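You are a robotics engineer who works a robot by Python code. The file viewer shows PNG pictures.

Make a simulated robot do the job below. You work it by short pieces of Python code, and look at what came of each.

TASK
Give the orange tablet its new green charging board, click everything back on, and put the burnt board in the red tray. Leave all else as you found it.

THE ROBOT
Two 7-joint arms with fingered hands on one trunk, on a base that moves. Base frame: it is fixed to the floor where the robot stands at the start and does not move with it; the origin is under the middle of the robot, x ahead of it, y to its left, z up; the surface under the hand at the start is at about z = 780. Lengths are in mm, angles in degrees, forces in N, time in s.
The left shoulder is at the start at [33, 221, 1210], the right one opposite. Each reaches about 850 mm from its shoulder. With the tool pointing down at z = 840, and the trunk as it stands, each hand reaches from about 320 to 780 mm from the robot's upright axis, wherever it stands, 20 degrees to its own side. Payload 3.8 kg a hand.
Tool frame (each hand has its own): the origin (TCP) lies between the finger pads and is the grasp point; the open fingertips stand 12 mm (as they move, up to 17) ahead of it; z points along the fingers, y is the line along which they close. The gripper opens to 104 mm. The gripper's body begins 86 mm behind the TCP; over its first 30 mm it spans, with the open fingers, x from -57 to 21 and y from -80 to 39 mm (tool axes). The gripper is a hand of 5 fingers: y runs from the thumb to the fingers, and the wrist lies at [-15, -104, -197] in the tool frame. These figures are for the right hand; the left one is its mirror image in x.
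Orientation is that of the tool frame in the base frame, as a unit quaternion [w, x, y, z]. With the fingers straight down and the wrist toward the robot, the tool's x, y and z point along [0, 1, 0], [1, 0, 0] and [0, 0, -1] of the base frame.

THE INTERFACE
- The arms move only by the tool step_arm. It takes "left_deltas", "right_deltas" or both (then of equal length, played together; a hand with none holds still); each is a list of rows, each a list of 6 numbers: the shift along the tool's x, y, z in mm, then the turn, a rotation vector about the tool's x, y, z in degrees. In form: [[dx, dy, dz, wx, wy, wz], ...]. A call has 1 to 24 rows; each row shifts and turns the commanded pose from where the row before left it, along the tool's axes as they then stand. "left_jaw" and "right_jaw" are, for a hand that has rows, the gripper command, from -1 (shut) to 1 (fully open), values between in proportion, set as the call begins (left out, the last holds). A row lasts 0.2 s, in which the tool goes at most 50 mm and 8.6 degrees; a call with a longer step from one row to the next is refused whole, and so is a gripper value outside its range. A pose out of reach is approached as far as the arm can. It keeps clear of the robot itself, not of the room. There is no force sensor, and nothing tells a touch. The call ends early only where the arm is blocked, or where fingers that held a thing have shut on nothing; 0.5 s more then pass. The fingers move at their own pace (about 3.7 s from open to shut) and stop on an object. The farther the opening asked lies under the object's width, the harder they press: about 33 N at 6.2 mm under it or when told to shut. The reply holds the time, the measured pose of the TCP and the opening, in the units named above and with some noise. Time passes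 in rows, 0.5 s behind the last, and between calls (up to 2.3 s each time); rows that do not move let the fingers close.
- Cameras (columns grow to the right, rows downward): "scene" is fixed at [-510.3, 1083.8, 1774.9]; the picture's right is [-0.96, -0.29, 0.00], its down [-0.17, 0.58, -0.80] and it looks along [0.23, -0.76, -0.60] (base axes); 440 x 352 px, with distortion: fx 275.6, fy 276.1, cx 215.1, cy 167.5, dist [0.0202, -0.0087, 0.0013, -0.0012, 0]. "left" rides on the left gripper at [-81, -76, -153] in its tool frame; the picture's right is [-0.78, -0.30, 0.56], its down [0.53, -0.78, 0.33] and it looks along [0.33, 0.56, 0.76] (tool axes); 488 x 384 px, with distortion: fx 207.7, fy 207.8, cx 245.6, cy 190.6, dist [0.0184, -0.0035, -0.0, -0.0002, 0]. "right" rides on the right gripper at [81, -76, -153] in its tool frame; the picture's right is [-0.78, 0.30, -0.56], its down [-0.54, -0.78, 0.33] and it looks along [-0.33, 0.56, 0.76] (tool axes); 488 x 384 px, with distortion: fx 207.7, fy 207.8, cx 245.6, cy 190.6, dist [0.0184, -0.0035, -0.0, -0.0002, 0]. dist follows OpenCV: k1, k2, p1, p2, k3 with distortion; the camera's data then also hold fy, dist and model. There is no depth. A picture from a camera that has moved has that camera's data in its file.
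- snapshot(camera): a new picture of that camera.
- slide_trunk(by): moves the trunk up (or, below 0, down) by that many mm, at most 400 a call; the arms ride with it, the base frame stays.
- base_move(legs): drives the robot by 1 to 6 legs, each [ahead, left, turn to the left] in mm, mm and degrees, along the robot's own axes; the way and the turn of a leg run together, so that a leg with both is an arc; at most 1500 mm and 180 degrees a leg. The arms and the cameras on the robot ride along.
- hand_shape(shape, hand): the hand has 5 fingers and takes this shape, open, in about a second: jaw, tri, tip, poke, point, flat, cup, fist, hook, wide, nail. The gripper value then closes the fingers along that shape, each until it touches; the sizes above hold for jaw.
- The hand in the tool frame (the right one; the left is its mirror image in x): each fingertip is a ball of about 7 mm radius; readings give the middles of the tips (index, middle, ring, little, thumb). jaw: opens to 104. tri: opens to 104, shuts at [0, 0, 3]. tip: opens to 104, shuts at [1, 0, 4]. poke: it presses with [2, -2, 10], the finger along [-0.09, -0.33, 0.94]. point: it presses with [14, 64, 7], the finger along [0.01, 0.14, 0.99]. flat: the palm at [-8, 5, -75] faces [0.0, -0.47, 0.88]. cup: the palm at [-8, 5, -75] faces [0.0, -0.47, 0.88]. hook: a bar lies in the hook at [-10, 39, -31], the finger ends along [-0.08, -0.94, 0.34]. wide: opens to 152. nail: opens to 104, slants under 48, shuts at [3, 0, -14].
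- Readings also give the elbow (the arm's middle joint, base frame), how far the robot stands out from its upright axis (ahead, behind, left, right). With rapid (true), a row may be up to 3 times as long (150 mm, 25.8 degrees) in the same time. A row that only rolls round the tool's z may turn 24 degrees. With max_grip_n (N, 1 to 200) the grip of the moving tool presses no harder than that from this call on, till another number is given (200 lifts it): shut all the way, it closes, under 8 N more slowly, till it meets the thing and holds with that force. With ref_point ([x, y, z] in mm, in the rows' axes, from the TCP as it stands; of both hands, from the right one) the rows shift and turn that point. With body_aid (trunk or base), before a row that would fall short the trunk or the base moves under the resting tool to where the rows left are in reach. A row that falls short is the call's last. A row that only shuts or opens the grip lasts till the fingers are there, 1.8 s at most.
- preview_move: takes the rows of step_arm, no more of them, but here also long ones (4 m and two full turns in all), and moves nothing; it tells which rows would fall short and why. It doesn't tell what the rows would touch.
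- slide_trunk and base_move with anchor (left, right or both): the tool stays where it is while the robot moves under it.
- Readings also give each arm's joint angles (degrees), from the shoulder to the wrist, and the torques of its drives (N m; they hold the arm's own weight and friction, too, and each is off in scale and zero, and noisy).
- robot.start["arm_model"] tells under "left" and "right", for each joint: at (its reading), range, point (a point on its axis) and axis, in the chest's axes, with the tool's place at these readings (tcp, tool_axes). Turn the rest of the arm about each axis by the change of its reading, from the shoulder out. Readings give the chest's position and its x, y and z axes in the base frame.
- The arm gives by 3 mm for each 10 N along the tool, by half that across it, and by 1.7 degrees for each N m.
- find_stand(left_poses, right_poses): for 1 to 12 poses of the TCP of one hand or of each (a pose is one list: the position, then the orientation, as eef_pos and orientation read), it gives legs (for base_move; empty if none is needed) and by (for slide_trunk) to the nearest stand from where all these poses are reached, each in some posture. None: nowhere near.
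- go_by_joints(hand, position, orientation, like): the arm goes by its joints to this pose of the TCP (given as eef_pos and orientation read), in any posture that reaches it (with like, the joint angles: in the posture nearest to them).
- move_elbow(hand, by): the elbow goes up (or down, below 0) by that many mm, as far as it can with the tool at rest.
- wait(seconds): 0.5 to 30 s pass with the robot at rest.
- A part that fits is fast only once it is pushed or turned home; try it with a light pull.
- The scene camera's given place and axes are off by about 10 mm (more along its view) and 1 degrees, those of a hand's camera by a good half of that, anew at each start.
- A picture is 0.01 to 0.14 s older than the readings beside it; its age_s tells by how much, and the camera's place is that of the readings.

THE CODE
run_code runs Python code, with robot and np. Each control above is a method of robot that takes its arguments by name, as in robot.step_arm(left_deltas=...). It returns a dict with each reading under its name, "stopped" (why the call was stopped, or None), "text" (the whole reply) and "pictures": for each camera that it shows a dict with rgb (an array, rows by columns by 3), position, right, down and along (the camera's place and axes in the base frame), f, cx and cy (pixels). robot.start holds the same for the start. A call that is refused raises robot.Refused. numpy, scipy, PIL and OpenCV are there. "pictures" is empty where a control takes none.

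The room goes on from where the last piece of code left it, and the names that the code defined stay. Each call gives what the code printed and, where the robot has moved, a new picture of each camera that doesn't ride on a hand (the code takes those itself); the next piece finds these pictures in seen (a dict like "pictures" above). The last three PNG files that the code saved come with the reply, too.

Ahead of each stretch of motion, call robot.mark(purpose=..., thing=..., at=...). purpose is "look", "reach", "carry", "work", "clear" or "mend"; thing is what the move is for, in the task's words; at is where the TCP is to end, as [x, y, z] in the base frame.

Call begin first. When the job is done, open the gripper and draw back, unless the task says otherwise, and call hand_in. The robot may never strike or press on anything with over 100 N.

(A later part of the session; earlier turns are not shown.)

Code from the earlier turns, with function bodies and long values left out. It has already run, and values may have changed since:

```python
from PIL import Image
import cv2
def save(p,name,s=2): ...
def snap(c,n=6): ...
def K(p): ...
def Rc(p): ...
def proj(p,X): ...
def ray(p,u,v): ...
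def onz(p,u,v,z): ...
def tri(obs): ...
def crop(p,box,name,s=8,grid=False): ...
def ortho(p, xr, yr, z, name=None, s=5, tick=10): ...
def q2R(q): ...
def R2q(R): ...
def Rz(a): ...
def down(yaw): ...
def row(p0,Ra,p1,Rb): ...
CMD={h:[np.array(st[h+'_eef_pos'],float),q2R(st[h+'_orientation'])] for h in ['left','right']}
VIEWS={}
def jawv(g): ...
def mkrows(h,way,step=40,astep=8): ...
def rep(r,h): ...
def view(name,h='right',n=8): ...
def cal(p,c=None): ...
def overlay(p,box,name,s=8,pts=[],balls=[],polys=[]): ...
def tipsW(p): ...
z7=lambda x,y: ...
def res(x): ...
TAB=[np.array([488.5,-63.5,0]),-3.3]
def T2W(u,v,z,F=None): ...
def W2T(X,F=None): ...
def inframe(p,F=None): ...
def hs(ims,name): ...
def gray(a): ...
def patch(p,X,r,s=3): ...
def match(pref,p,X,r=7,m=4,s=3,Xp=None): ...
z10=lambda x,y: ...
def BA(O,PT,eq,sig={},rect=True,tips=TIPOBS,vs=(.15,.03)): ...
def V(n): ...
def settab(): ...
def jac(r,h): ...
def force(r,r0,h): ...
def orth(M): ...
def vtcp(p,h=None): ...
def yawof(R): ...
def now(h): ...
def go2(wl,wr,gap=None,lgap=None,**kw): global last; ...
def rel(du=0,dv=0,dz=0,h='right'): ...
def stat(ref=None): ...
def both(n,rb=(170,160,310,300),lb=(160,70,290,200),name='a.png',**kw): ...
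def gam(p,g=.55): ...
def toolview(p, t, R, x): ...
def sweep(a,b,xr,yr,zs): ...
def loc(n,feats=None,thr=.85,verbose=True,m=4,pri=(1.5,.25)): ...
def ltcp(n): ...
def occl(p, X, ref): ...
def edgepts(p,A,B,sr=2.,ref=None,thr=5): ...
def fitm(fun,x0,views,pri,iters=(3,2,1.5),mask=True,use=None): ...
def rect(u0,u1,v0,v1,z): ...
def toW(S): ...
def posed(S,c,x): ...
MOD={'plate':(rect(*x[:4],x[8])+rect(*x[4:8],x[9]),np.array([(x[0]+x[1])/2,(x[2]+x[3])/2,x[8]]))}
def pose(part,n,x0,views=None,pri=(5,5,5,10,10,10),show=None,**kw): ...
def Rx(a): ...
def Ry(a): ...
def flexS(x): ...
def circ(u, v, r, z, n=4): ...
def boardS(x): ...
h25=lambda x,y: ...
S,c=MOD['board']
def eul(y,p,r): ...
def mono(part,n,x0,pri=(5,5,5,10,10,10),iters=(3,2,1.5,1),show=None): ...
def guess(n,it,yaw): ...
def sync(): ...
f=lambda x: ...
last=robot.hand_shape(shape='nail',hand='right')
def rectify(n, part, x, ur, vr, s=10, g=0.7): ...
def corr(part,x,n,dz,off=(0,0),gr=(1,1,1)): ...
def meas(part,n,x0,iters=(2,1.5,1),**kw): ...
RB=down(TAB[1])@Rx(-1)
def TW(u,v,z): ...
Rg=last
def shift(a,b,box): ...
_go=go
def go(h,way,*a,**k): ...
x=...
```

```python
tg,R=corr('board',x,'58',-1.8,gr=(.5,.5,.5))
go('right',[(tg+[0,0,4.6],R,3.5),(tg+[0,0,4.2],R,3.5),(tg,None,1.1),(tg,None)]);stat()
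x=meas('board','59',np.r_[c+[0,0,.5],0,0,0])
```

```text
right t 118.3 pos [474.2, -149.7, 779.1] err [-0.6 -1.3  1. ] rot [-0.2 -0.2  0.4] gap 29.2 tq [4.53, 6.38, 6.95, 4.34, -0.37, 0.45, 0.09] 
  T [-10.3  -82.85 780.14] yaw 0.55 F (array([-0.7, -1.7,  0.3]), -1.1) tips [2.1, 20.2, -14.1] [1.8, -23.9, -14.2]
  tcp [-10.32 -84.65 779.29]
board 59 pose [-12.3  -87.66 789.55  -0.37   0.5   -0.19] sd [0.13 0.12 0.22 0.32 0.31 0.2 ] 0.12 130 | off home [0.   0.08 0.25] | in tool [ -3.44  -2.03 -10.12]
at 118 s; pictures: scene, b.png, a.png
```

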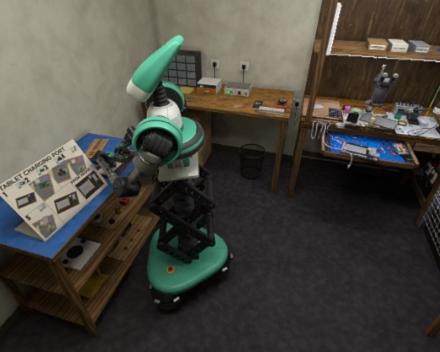

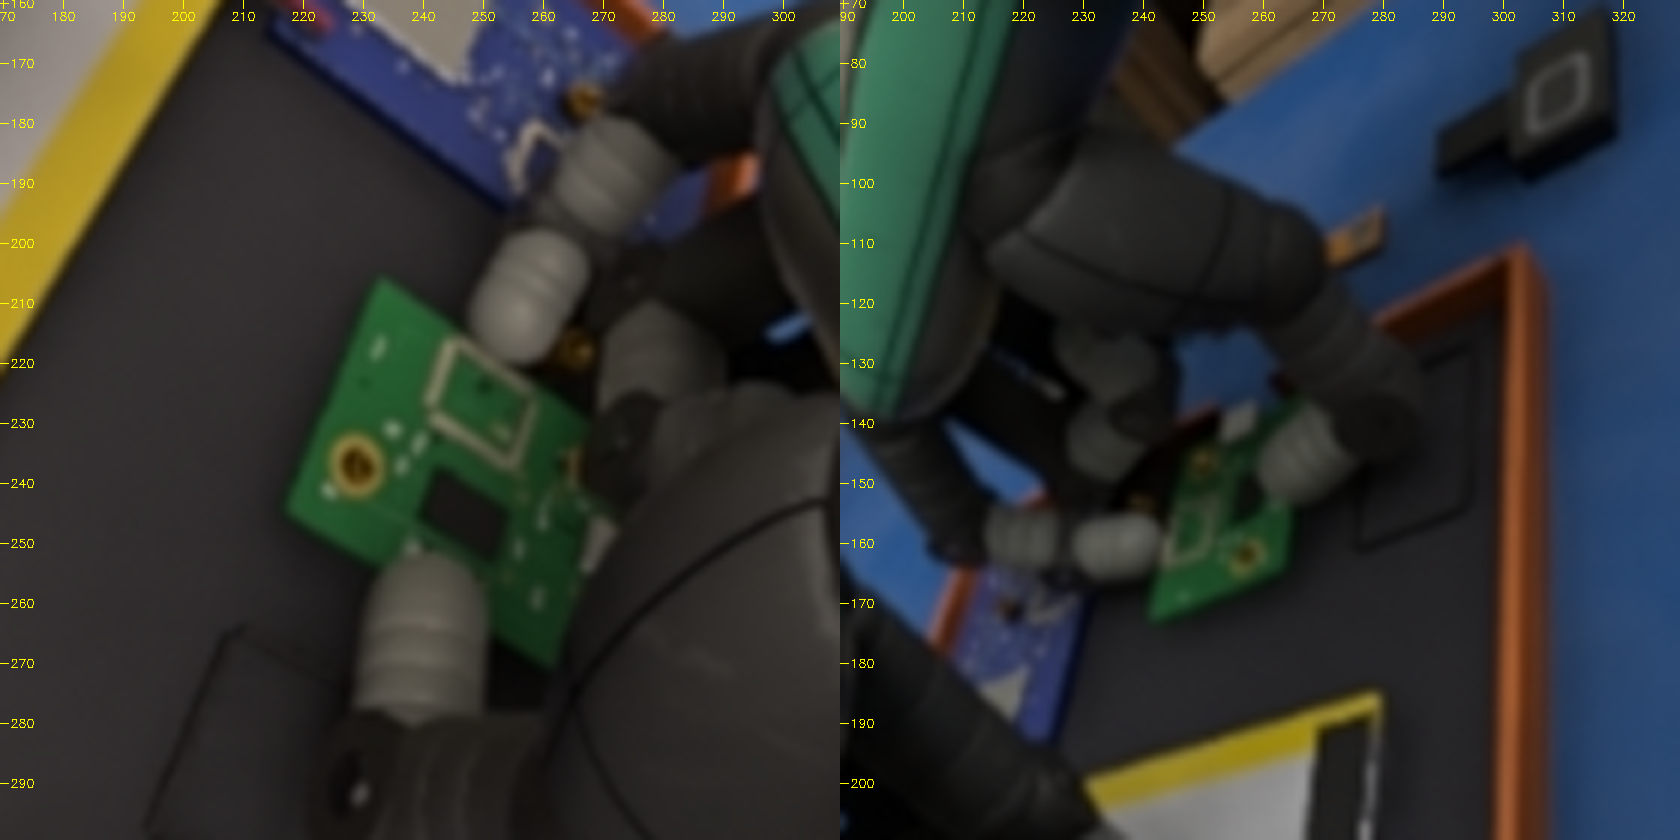

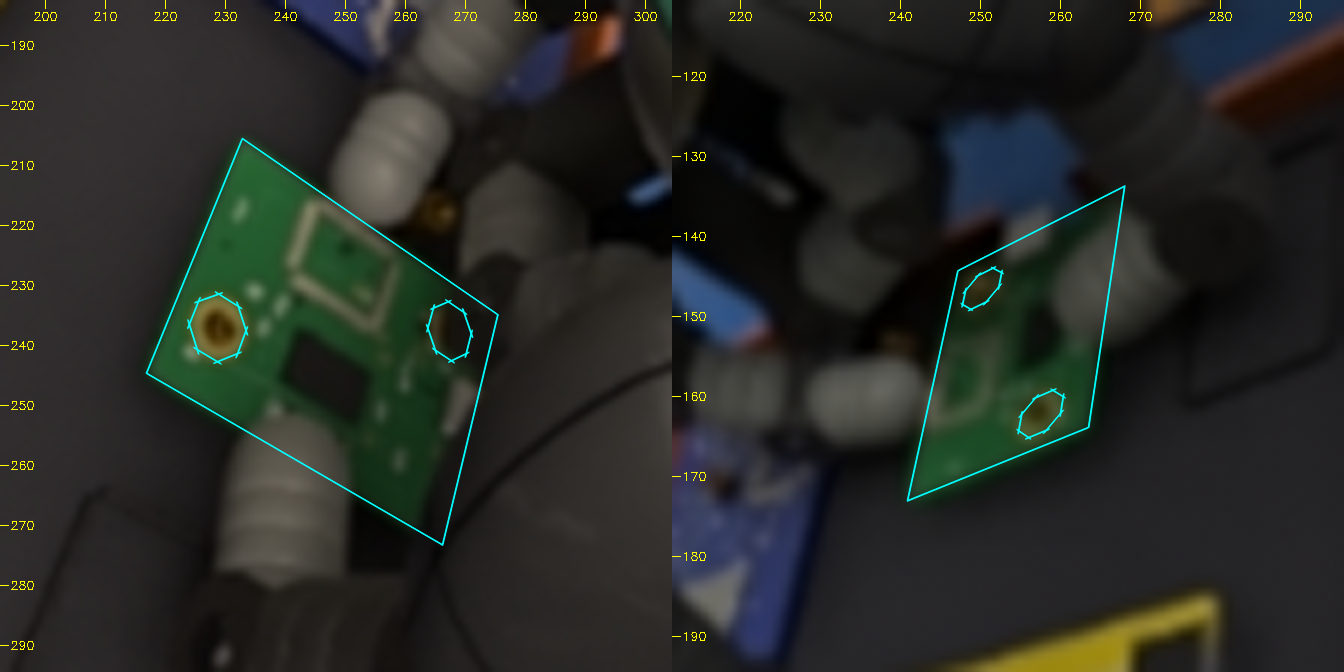

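```python
def setgap(g,way=None,tol=2.5,**k):
    go('right',way or [(CMD['right'][0],None)],gap=g,quiet=True,**k)
    for i in range(3):
        if abs(last['right_finger_gap']-g)<=tol: break
        go('right',[(CMD['right'][0],None)],gap=g,quiet=True)
t0=CMD['right'][0].copy();Z=Rz(TAB[1])
setgap(39,max_grip_n=20)
go('right',[(t0+Z@[-1.5,-2,8],RB,8)],quiet=True)
setgap(18,[(t0+Z@[-1.5,-5,7],None,1.5)]);stat();Rfree=last
go('right',[(t0+Z@[-1.5,-5,3],None,4),(t0+Z@[-6.5,-6,-9],None,3.3),(t0+Z@[-6.5,-6,-9],None)]);stat()
x=meas('board','60',np.r_[c,0,0,0],iters=(1.5,1,1))
robot.mark(purpose='work',thing='new green charging board (light test pull)',at=T2W(-11,-84.5,783).tolist())
go('right',[(t0+Z@[-1.5,-5,8],None,9)],quiet=True)
setgap(39,[(t0+Z@[-1,0,7.5],None,1.5)])
go('right',[(t0+Z@[-1,0,1],None,3.3),(t0+Z@[-1,0,1],None)]);stat();Rfree=last
x=meas('board','61',np.r_[c,0,0,0],iters=(1.5,1,1))
```

```text
T [-12.39 -90.02 786.97] yaw 0.18 F (array([ 0.1,  0.1, -1. ]), -0.8) tips [3.8, 15.5, -13.8] [2.4, -17.9, -15.1]
right t 123.2 pos [470.0, -152.2, 778.4] err [2.1 1.7 9.3] rot [-0.4 -1.   0.3] gap 16.7 tq [-0.56, 4.91, 2.08, -0.29, 0.87, -0.52, -0.16] 
  T [-14.91 -88.56 778.87] yaw 0.43 F (array([-0.5, -0.3, 16.9]), 16.2) tips [3.0, 13.5, -17.3] [2.8, -13.7, -17.5]
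  tcp [-14.14 -89.   777.95]
board 60 pose [-11.69 -87.5  788.84   0.83  -0.73   0.46] sd [0.14 0.11 0.2  0.29 0.29 0.22] 0.11 130 | off home [ 0.61  0.24 -0.45] | in tool [  1.41   2.85 -10.8 ]
right t 126.1 pos [472.4, -147.4, 779.0] err [-1.4  0.9 -0.1] rot [-0.5 -0.2  0.2] gap 38.2 tq [3.67, 6.38, 7.13, 4.03, -0.55, 0.3, 0.06] 
  T [-11.79 -83.55 780.07] yaw 0.19 F (array([-1.3, -0.8,  1.5]), -0.4) tips [1.3, 26.6, -13.5] [2.3, -26.9, -15.1]
  tcp [-12.63 -83.57 779.62]
board 61 pose [-12.22 -87.83 789.88  -1.02   0.04  -0.22] sd [0.16 0.12 0.3  0.62 0.3  0.31] 0.1 133 | off home [ 0.09 -0.09  0.58] | in tool [ -4.34   0.63 -10.22]
at 126 s; pictures: scene, b.png, a.png
```

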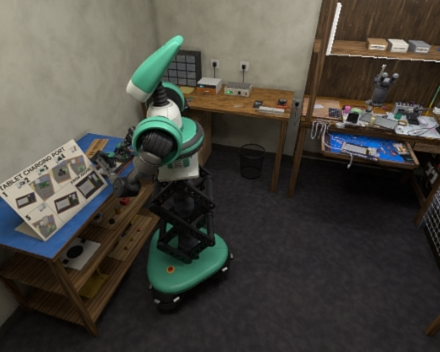

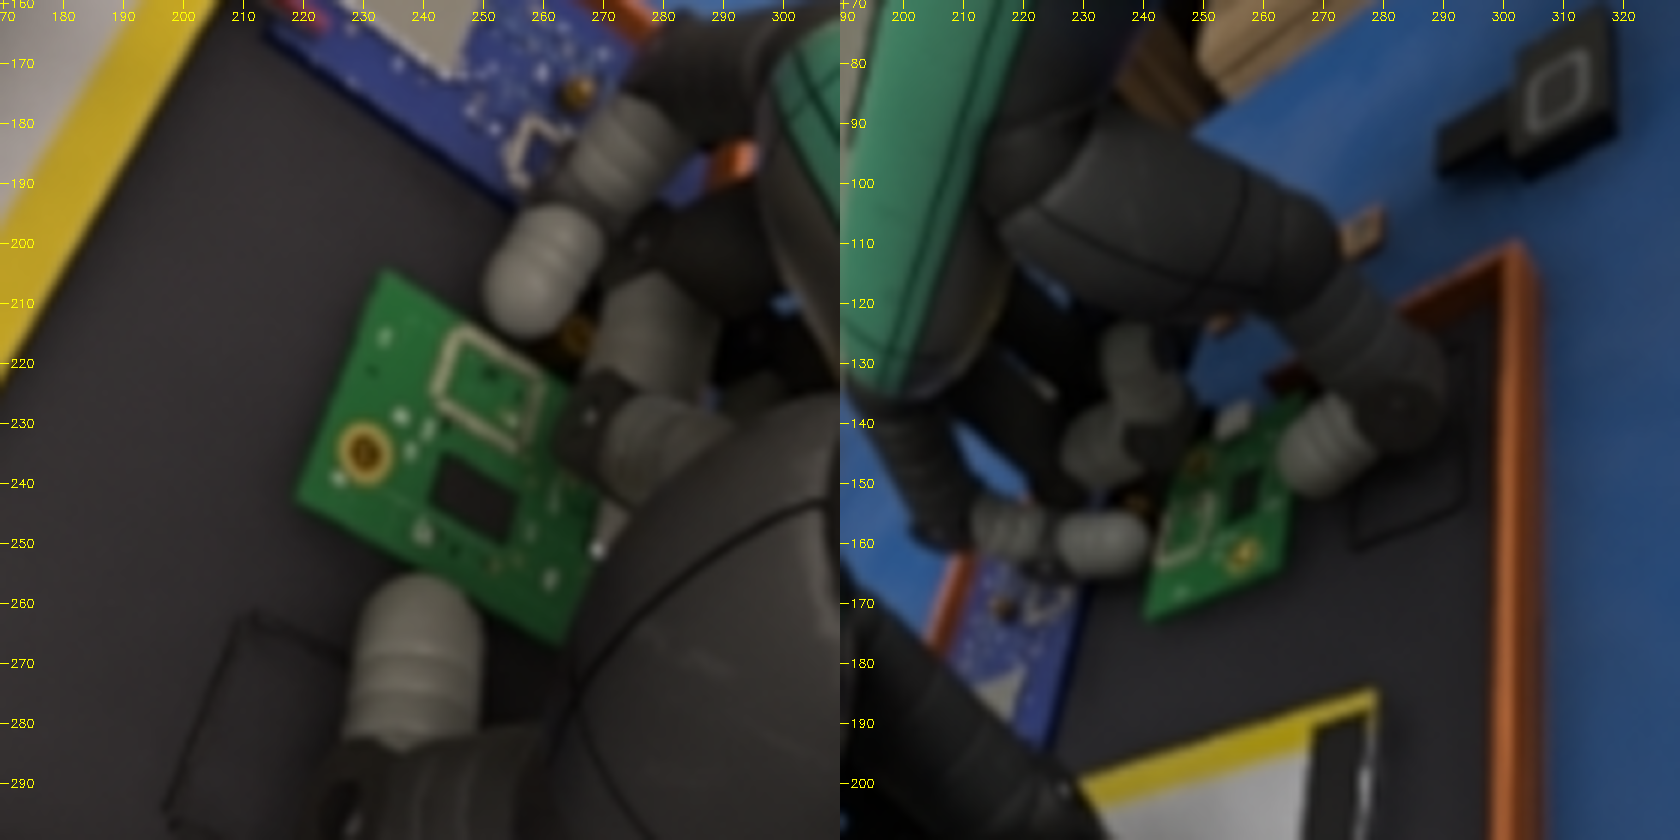

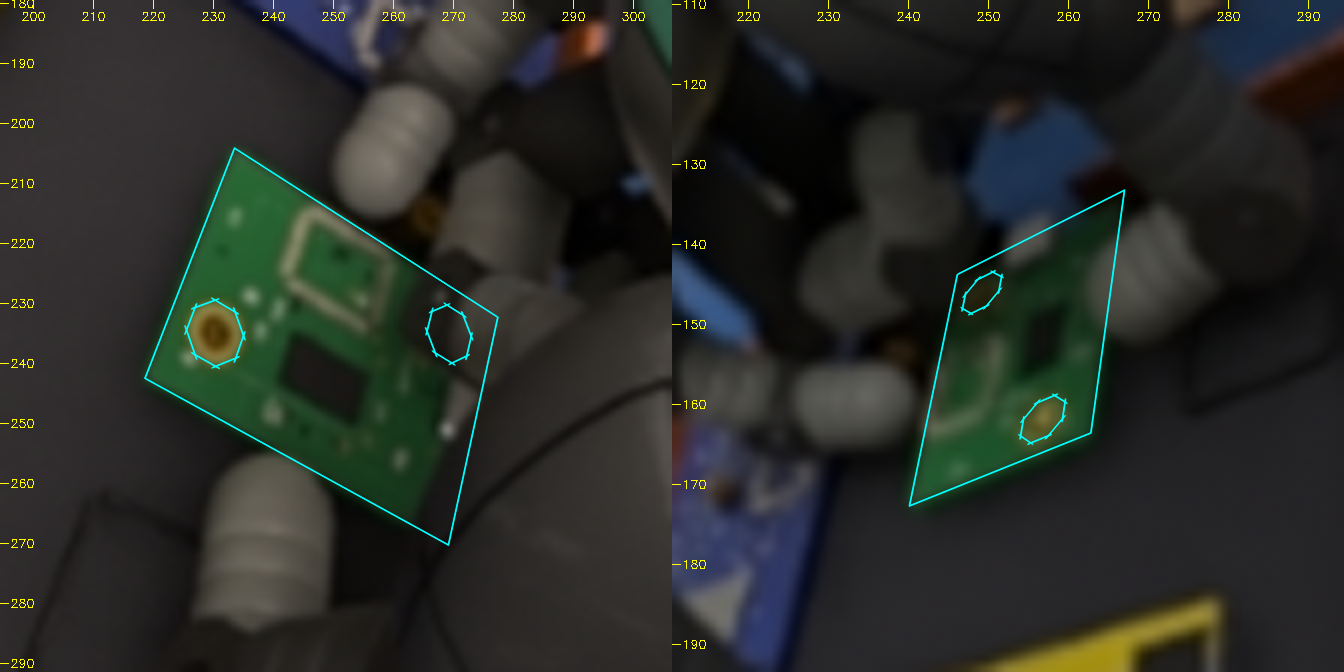

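```python
tg=rel(2,0,1.3)
go('right',[(tg,None)]*5,gap=24,max_grip_n=1);stat()
x=meas('board','62',np.r_[c,0,0,0],iters=(1.5,1,1));Rg=last
go('right',[(rel(0,0,2.0),None,.7)]);stat(Rg)
x=meas('board','63',np.r_[c,0,0,0],iters=(1.5,1,1))
for nm,b in [('fence',(272,150,298,165)),('board ring',(251,156,266,168)),('board corner',(238,164,252,176)),('main post',(205,165,232,182))]: print(nm,shift('l61','l62',b),shift('l62','l63',b))
for nm,b in [('board',(214,208,240,246)),('main',(215,162,256,192)),('fence',(192,258,222,295))]: print('R',nm,shift('r62','r63',b))
hs([overlay(gam(V(n),.7),(208,195,272,270),None,11) for n in ['r62','r63']],'c.png')
```

```text
right t 127.6 pos [476.0, -148.6, 781.8] err [ 0.2 -0.2  1.4] rot [-0.5 -0.2  0.2] gap 28.3 tq [3.88, 6.62, 7.09, 4.19, -0.42, 0.24, -0.01] 
  T [ -9.07 -84.09 782.28] yaw 0.22 F (array([ 1.2,  0.2, -1. ]), 0.7) tips [2.8, 19.7, -13.5] [2.6, -23.5, -14.9]
  tcp [-10.75 -84.35 781.6 ]
board 62 pose [-12.72 -88.32 788.81   0.33  -0.62   0.27] sd [0.14 0.12 0.22 0.35 0.32 0.23] 0.1 124 | off home [-0.41 -0.58 -0.49] | in tool [-4.02 -1.8  -7.22]
right t 128.3 pos [475.7, -148.7, 782.5] err [-0.1 -0.3  0.1] rot [-0.5 -0.1  0.2] gap 28.1 tq [4.57, 7.18, 7.69, 4.06, -0.34, 0.05, -0.09] 
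  T [-10.59 -83.65 782.56] yaw 0.21 F (array([ 1.3,  0.9, -1.7]), 0.3) tips [2.8, 19.7, -13.5] [1.8, -22.9, -16.5]
  tcp [-10.59 -84.91 782.31]
board 63 pose [-12.82 -88.55 789.55   0.09  -2.45   0.28] sd [0.14 0.12 0.22 0.38 0.35 0.23] 0.13 128 | off home [-0.51 -0.81  0.25] | in tool [-3.69 -2.07 -7.25]
fence (array([-0.55,  0.55]), 0.909) (array([-0.17, -0.63]), 0.986)
board ring (array([0.41, 0.14]), 0.985) (array([ 0.15, -1.  ]), 0.983)
board corner (array([0.46, 0.22]), 0.987) (array([-0.47, -1.25]), 0.993)
main post (array([0.07, 0.04]), 0.942) (array([-0.09, -0.72]), 0.968)
R board (array([-0.47,  0.04]), 0.986)
R main (array([-0.69,  0.13]), 0.996)
R fence (array([-1.42, -0.22]), 0.975)
at 128 s; pictures: scene, b.png, a.png, c.png
```

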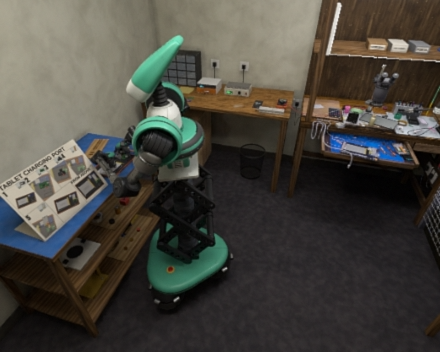

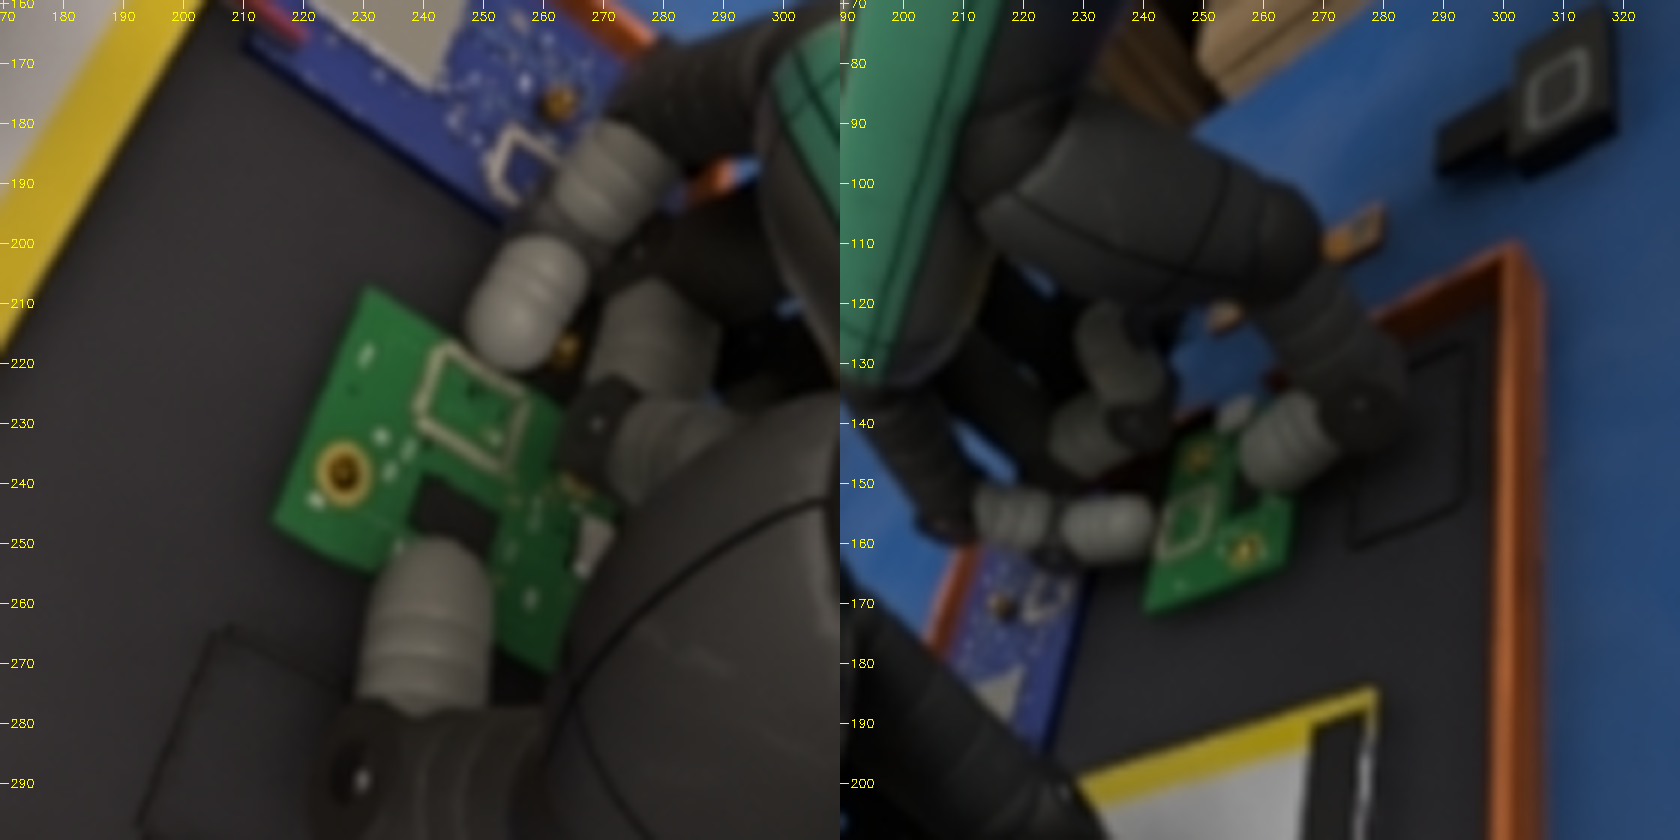

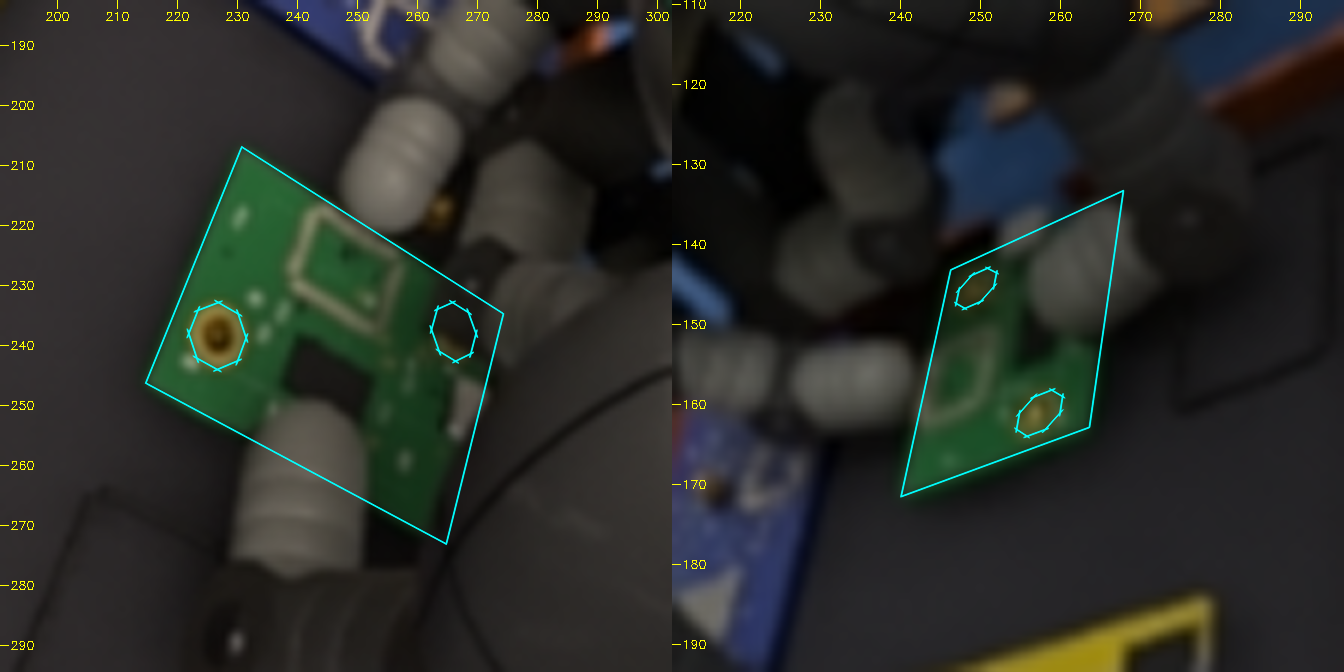

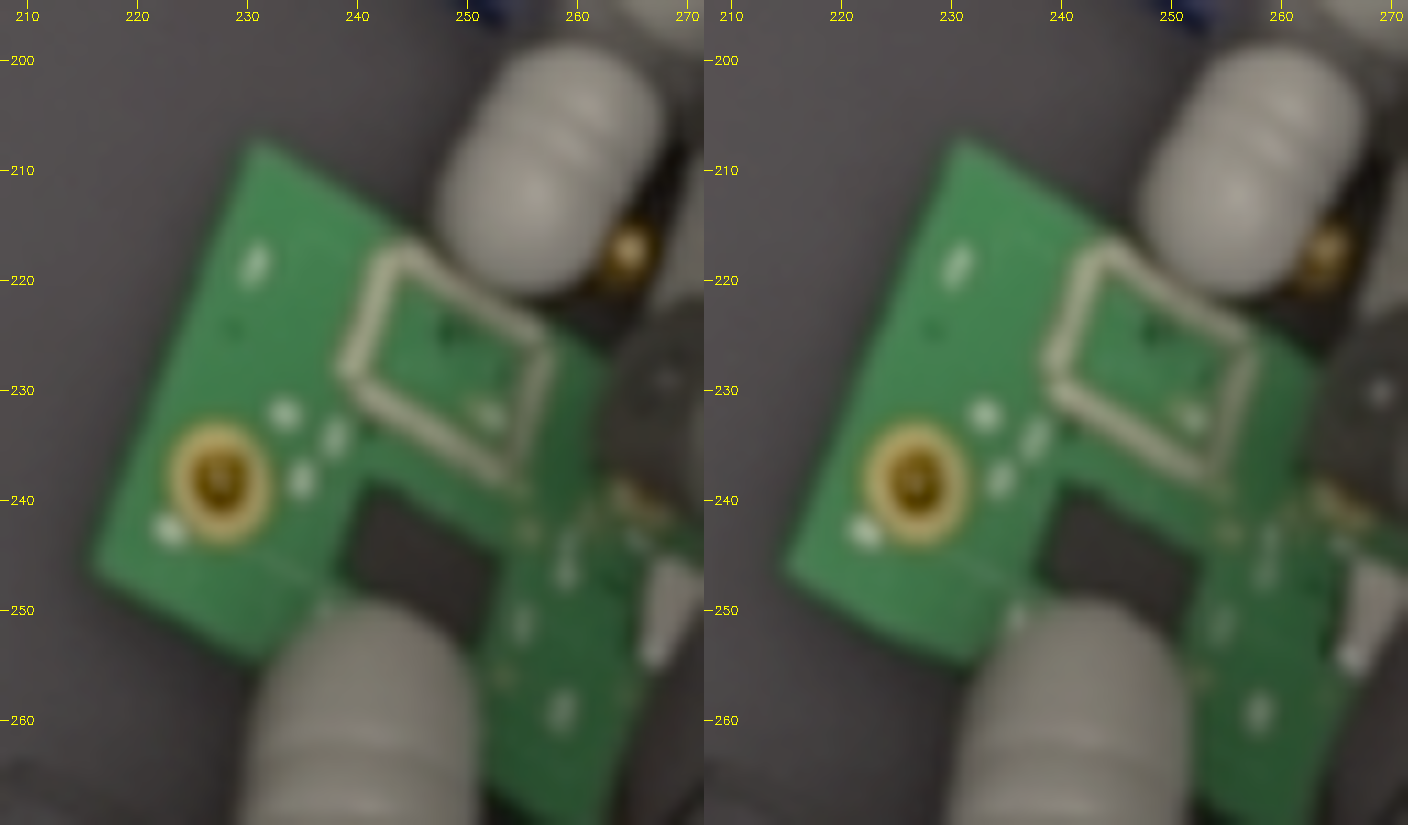

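```python
go('right',[(CMD['right'][0],None)]*2,gap=40,max_grip_n=10);stat()
x=meas('board','64',np.r_[c,0,0,0],iters=(1.5,1,1))
for nm,b in [('board ring',(251,156,266,168)),('board corner',(238,164,252,176)),('main post',(205,165,232,182)),('battery corner',(262,178,285,198))]: print(nm,shift('l62','l64',b),shift('l61','l64',b))
for nm,b in [('board',(214,208,240,246)),('main',(215,162,250,186))]: print('R',nm,shift('r62','r64',b),shift('r63','r64',b))
for n in ['r27','r28','r29','r51','r53','r55','r59','r60','r61','r62','r63','r64']:
    xx,sd,e,m=fitm(lambda x:posed(S,c,x),np.r_[c,0,0,0],[n],np.array([5,5,.01,.01,.01,10]),iters=(1.5,1,1));print(n,xx[:2]-c[:2],round(xx[5],2),e)
A=[ortho(inframe(gam(V(n),.7)),(-26.3,-14.3),(-74.6,-62.6),789.3,None,20,0) for n in ['r27','r28','r29','r51','r53','r55','r59','r60','r61','r62','r63','r64']]
Image.fromarray(np.vstack([np.hstack(A[:6]),np.hstack(A[6:])])).save('c.png')
```

```text
right t 129.3 pos [475.8, -148.8, 783.0] err [ 0.  -0.4  0.6] rot [-0.5 -0.2  0.2] gap 40.3 tq [4.01, 6.54, 7.47, 4.21, -0.43, 0.23, 0.0] 
  T [-10.57 -83.67 782.93] yaw 0.21 F (array([ 1.3,  0.3, -1.5]), 0.3) tips [1.1, 26.2, -14.4] [1.6, -28.6, -15.2]
  tcp [-10.35 -85.   782.7 ]
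board 64 pose [-12.64 -88.43 789.09   0.25  -0.38   0.33] sd [0.12 0.12 0.19 0.31 0.28 0.21] 0.12 145 | off home [-0.34 -0.69 -0.21] | in tool [-3.48 -2.15 -6.41]
board ring (array([ 0.17, -0.65]), 0.984) (array([ 0.52, -0.47]), 0.983)
board corner (array([-0.08, -0.69]), 0.989) (array([ 0.35, -0.45]), 0.98)
main post (array([-0.  , -0.29]), 0.955) (array([-0.02, -0.21]), 0.98)
battery corner (array([ 0.13, -0.45]), 0.997) (array([-0.09, -0.02]), 0.999)
R board (array([-1.13,  0.19]), 0.991) (array([-0.67,  0.14]), 0.986)
R main (array([-1.22,  0.4 ]), 0.994) (array([-0.47,  0.3 ]), 0.995)
r27 [-0.11  0.05] -0.06 0.06
r28 [-0.03 -0.09] 0.04 0.08
r29 [ 0.1 -0.1] 0.96 0.1
r51 [0.08 0.1 ] 0.18 0.09
r53 [-0.12 -0.5 ] -0.22 0.11
r55 [-0.41  0.08] -0.14 0.11
r59 [ 0.08 -0.  ] -0.1 0.08
r60 [0.39 0.28] 0.16 0.09
r61 [ 0.31 -0.17] 0.09 0.08
r62 [-0.7  -0.45] -0.04 0.07
r63 [-0.38 -0.94] -0.02 0.17
r64 [-0.46 -0.67] 0.18 0.07
at 129 s; pictures: scene, b.png, a.png, c.png
```

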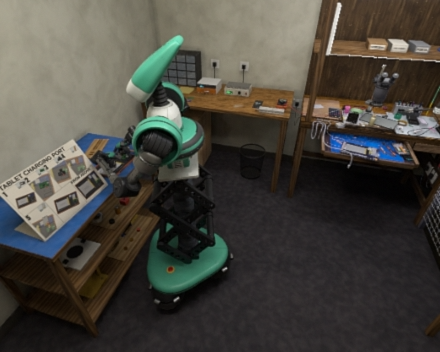

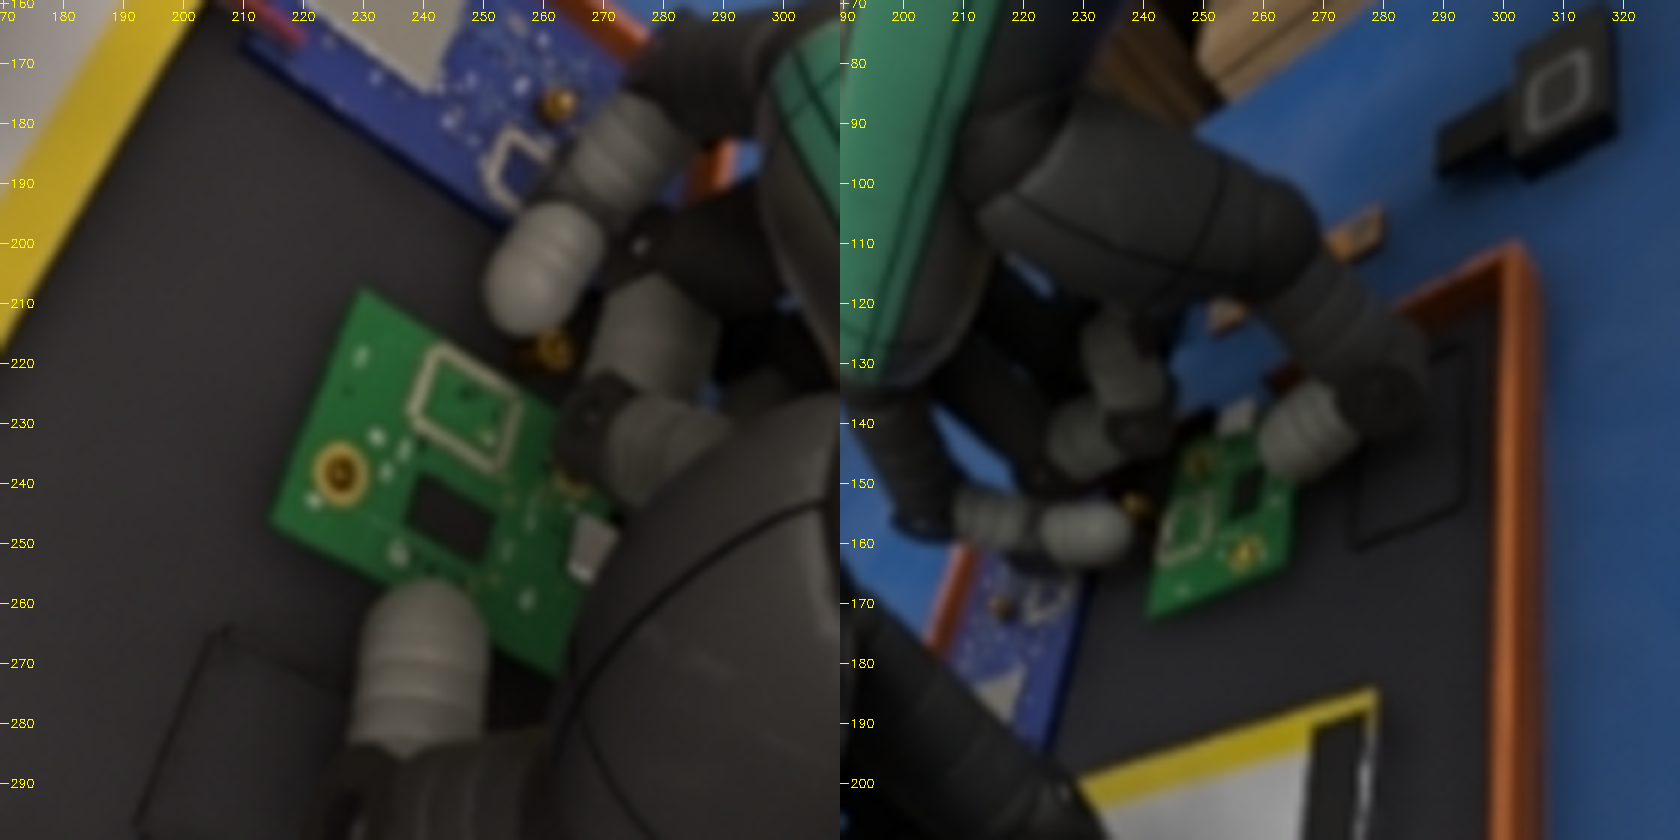

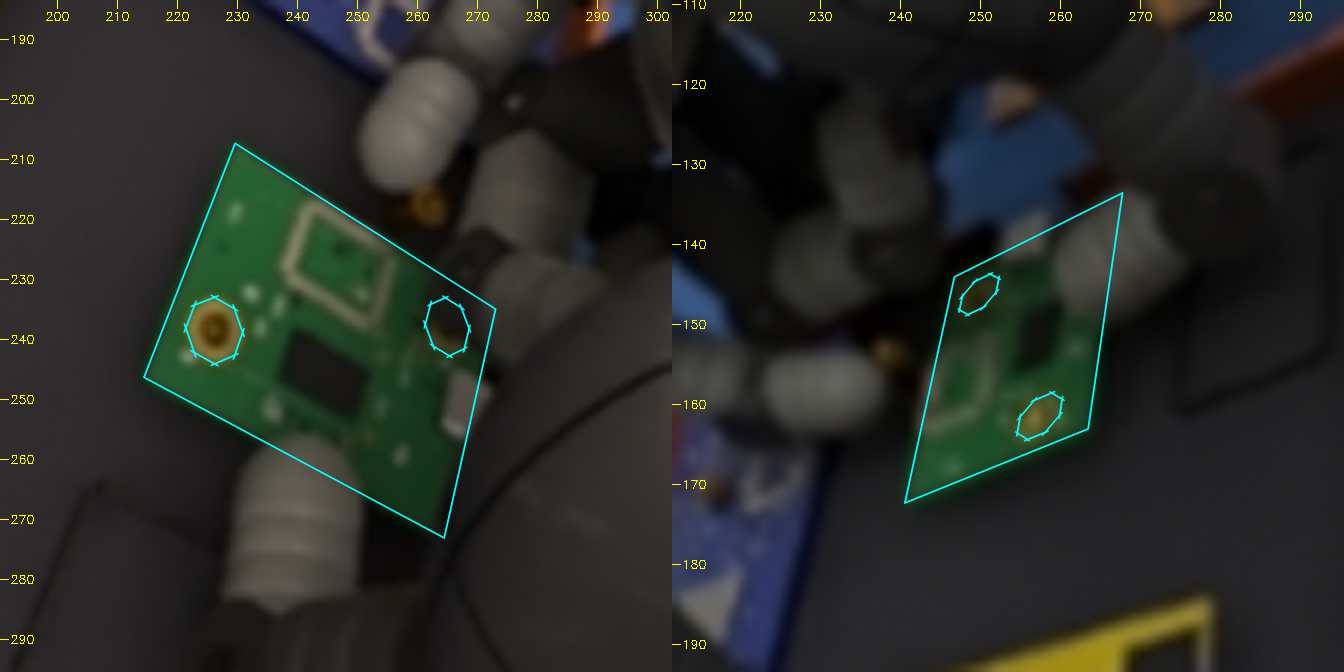

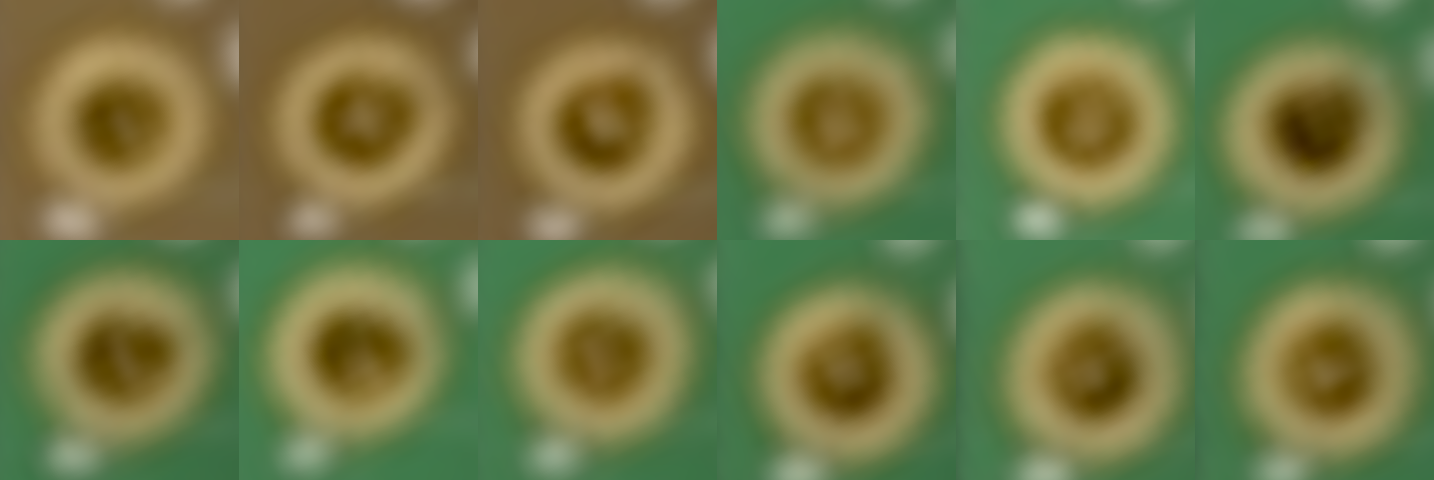

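```python
def flat(part,n):
    S,c=MOD[part];xx,sd,e,m=fitm(lambda x:posed(S,c,x),np.r_[c,0,0,0],[n],np.array([5,5,.01,.01,.01,10]),iters=(1.5,1,1));print('  flat',n,xx[:2]-c[:2],round(xx[5],2),e)
robot.mark(purpose='mend',thing='new green charging board (lift it clear and press it home again)',at=T2W(-11,-85,778).tolist())
tg=rel(-.8,0,-3.8)
go('right',[(tg,None,2),(tg,None)]);stat()
go('right',[(tg,None)]*3,gap=10,max_grip_n=5);stat()
x=meas('board','65',np.r_[c,0,0,0],iters=(1.5,1,1));flat('board','r65')
if 27.5<last['right_finger_gap']<33:
    go('right',[(tg+[0,0,9],None,2.3),(tg+[0,0,9],None)]);stat();Rfree=last
    x=meas('board','66',np.r_[c+[-.4,-.6,7.5],0,0,0],iters=(3,2,1.5,1))
```

```text
right t 130.2 pos [474.1, -148.8, 778.4] err [-0.9 -0.4 -0.2] rot [-0.5 -0.2  0.2] gap 40.3 tq [3.54, 6.34, 7.48, 3.76, -0.46, 0.2, 0.03] 
  T [-10.38 -83.1  779.47] yaw 0.21 F (array([ 0.4,  0.4, -0. ]), 0.7) tips [1.1, 26.2, -14.4] [1.6, -28.6, -15.2]
right t 131.7 pos [474.2, -148.5, 780.2] err [-0.8 -0.1  1.6] rot [-0.5 -0.1  0.2] gap 30.0 tq [3.97, 7.05, 6.87, 3.73, -0.37, 0.23, -0.01] 
  T [-10.02 -83.68 780.  ] yaw 0.15 F (array([0.6, 0.1, 0.4]), 1.3) tips [1.9, 21.9, -12.6] [2.5, -24.1, -15.2]
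  tcp [-10.91 -85.18 779.23]
board 65 pose [-12.18 -88.57 788.95   0.28  -0.96   0.48] sd [0.12 0.11 0.19 0.27 0.29 0.19] 0.1 132 | off home [ 0.13 -0.83 -0.34] | in tool [-3.48 -1.06 -9.72]
  flat r65 [-0.08 -0.74] 0.28 0.1
right t 132.8 pos [474.1, -149.0, 787.2] err [-0.9 -0.6 -0.4] rot [-0.5 -0.1  0.2] gap 29.6 tq [3.73, 7.15, 7.7, 4.26, -0.44, 0.22, -0.03] 
  T [-11.23 -83.69 788.54] yaw 0.21 F (array([ 1.6,  0.5, -2. ]), 0.2) tips [1.9, 21.9, -12.6] [1.7, -24.5, -14.0]
  tcp [-11.75 -84.5  787.  ]
board 66 pose [-12.73 -88.04 795.66  -2.43  -2.3    0.  ] sd [0.12 0.11 0.18 0.28 0.33 0.2 ] 0.14 135 | off home [-0.42 -0.3   6.37] | in tool [-3.6  -0.81 -8.65]
at 133 s; pictures: scene, b.png, a.png
```

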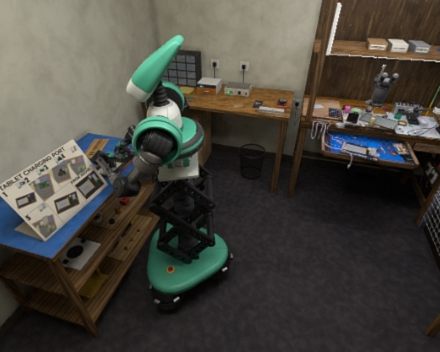

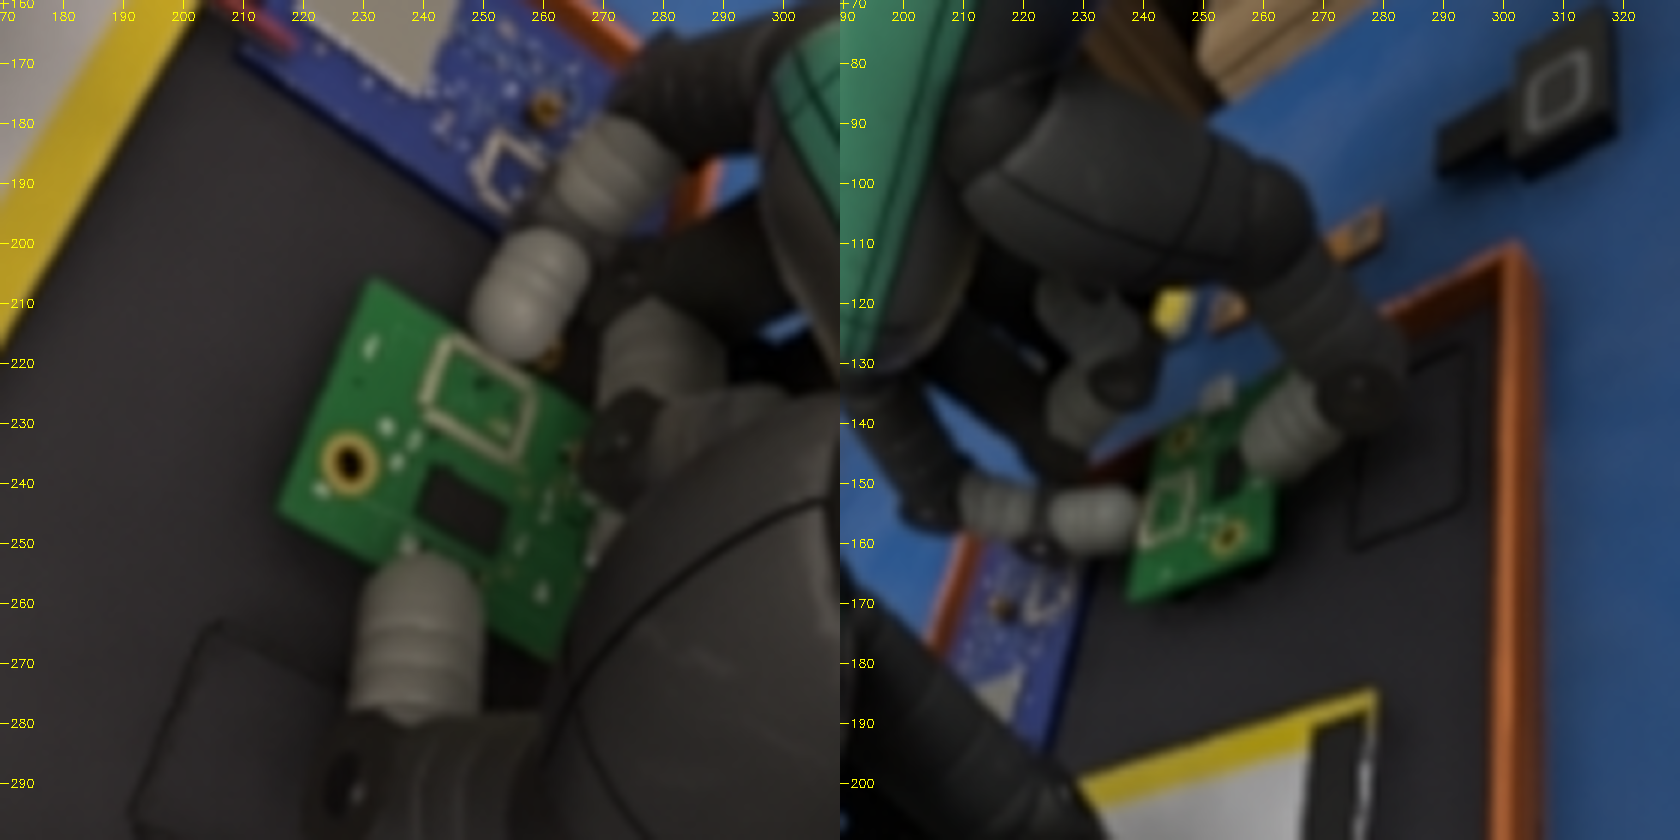

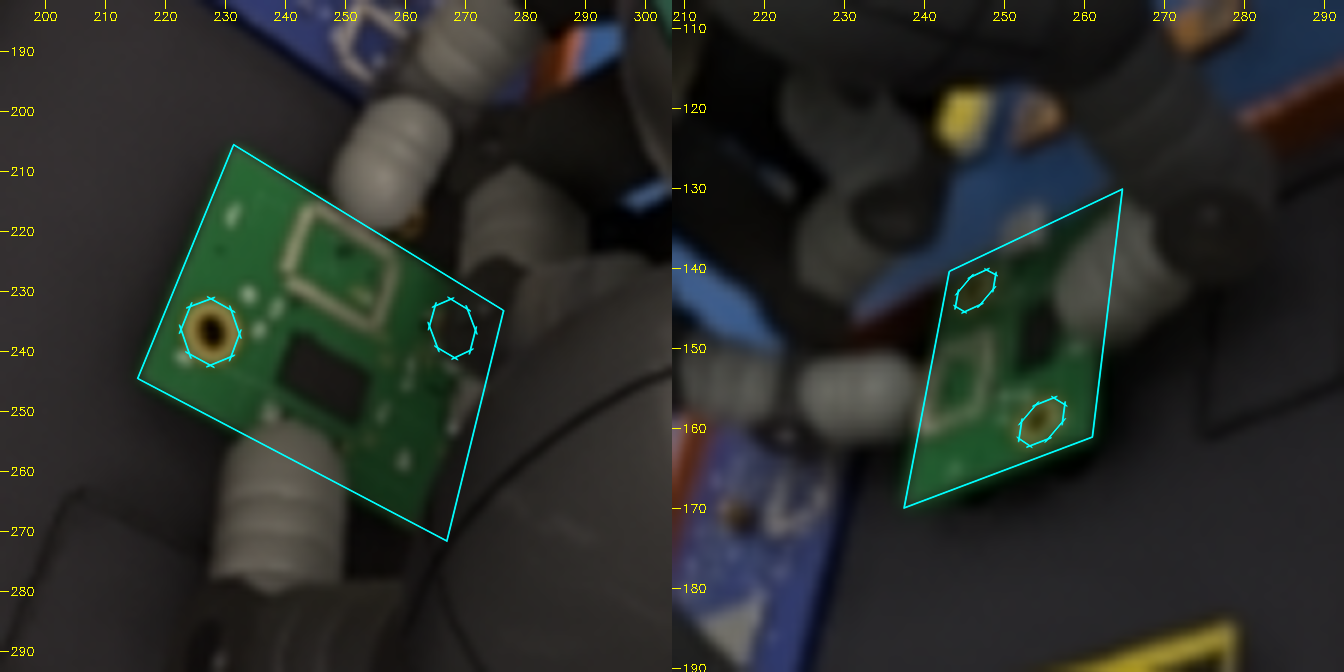

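```python
t0=rel(0,.2,-9.2)
go('right',[(t0+[0,0,4],None,2.7),(t0,None,1.4),(t0,None)]);stat()
x=meas('board','67',np.r_[c,0,0,0],iters=(1.5,1,1));flat('board','r67')
if abs(x[2]-c[2])<.9:
    setgap(39,max_grip_n=20)
    x=meas('board','68',np.r_[c,0,0,0],iters=(1.5,1,1));flat('board','r68')
    go('right',[(t0+Z@[-1.5,-2,8],RB,8)],quiet=True)
    setgap(18,[(t0+Z@[-1,-5,6.5],None,1.5)]);stat();Rfree=last
    x=meas('board','69',np.r_[c,0,0,0],iters=(1.5,1,1));flat('board','r69')
    go('right',[(t0+Z@[-1,-5,3],None,4),(t0+Z@[-6.5,-7,-16],None,3.3),(t0+Z@[-6.5,-7,-16],None),(t0+Z@[-6.5,-7,-16],None)]);stat()
    x=meas('board','70',np.r_[c,0,0,0],iters=(1.5,1,1));flat('board','r70')
    go('right',[(t0+Z@[-1,-5,3],None,7),(t0+Z@[-1,-5,8],None,7)]);stat()
    x=meas('board','71',np.r_[c,0,0,0],iters=(1.5,1,1));flat('board','r71')
```

```text
right t 134.2 pos [474.3, -149.4, 779.7] err [-0.7 -1.2  1.3] rot [-0.5 -0.1  0.2] gap 29.6 tq [4.48, 7.35, 7.0, 3.87, -0.38, 0.13, -0.03] 
  T [ -8.96 -84.8  780.37] yaw 0.22 F (array([-0.2,  0.1,  1.1]), 0.9) tips [1.9, 21.9, -12.6] [1.7, -24.5, -14.0]
  tcp [-11.35 -85.12 779.74]
board 67 pose [-12.72 -88.48 789.23   0.02  -1.51   0.22] sd [0.13 0.12 0.21 0.29 0.31 0.19] 0.12 134 | off home [-0.41 -0.74 -0.07] | in tool [-3.43 -1.19 -9.49]
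  flat r67 [-0.48 -0.73] 0.11 0.15
  tcp [-11.02 -85.11 779.8 ]
board 68 pose [-12.58 -88.51 789.1    0.39  -0.54   0.85] sd [0.13 0.12 0.22 0.37 0.28 0.22] 0.13 143 | off home [-0.28 -0.77 -0.19] | in tool [-3.47 -1.38 -9.3 ]
  flat r68 [-0.4  -0.79] 0.63 0.08
  T [-11.04 -87.14 787.25] yaw 0.14 F (array([-0.8, -0.2,  1.1]), 0.0) tips [2.7, 16.3, -14.2] [1.8, -16.6, -14.5]
  tcp [-12.07 -88.74 785.82]
board 69 pose [-12.51 -88.59 788.92   0.26  -0.63   0.64] sd [0.11 0.1  0.19 0.29 0.29 0.19] 0.11 140 | off home [-0.21 -0.85 -0.37] | in tool [ 0.13 -0.38 -3.11]
  flat r69 [-0.4  -0.75] 0.5 0.08
right t 140.4 pos [473.5, -151.1, 780.6] err [ 5.5  3.6 18.2] rot [-0.2 -1.6  0.4] gap 18.2 tq [-7.28, 2.95, -4.67, -2.79, 2.83, -0.79, -0.39] 
  T [ -9.68 -87.67 780.85] yaw 0.38 F (array([ 3.3, -2.5, 31.5]), 34.7) tips [3.5, 15.0, -15.2] [2.1, -16.2, -14.6]
  tcp [-11.64 -88.95 780.47]
board 70 pose [-12.59 -88.33 788.66   1.32  -0.76   1.03] sd [0.15 0.12 0.22 0.31 0.32 0.23] 0.13 128 | off home [-0.28 -0.59 -0.64] | in tool [ 0.63 -0.56 -8.22]
  flat r70 [-0.59 -0.61] 0.52 0.08
right t 141.7 pos [472.5, -151.4, 787.2] err [-1.2  1.7  0.8] rot [-0.5 -0.2  0.2] gap 18.1 tq [4.36, 7.39, 7.14, 3.96, -0.36, 0.14, -0.07] 
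  T [-12.22 -87.41 788.07] yaw 0.16 F (array([ 0.9,  0.4, -0.4]), 0.9) tips [2.2, 20.2, -9.5] [2.0, -17.1, -14.9]
  tcp [-13.2  -88.4  786.96]
board 71 pose [-11.96 -88.29 789.4   -0.36  -0.37  -0.03] sd [0.12 0.1  0.22 0.34 0.3  0.21] 0.08 134 | off home [ 0.35 -0.55  0.1 ] | in tool [ 0.1   1.29 -2.41]
  flat r71 [ 0.35 -0.55] 0.04 0.09
at 142 s; pictures: scene, b.png, a.png
```

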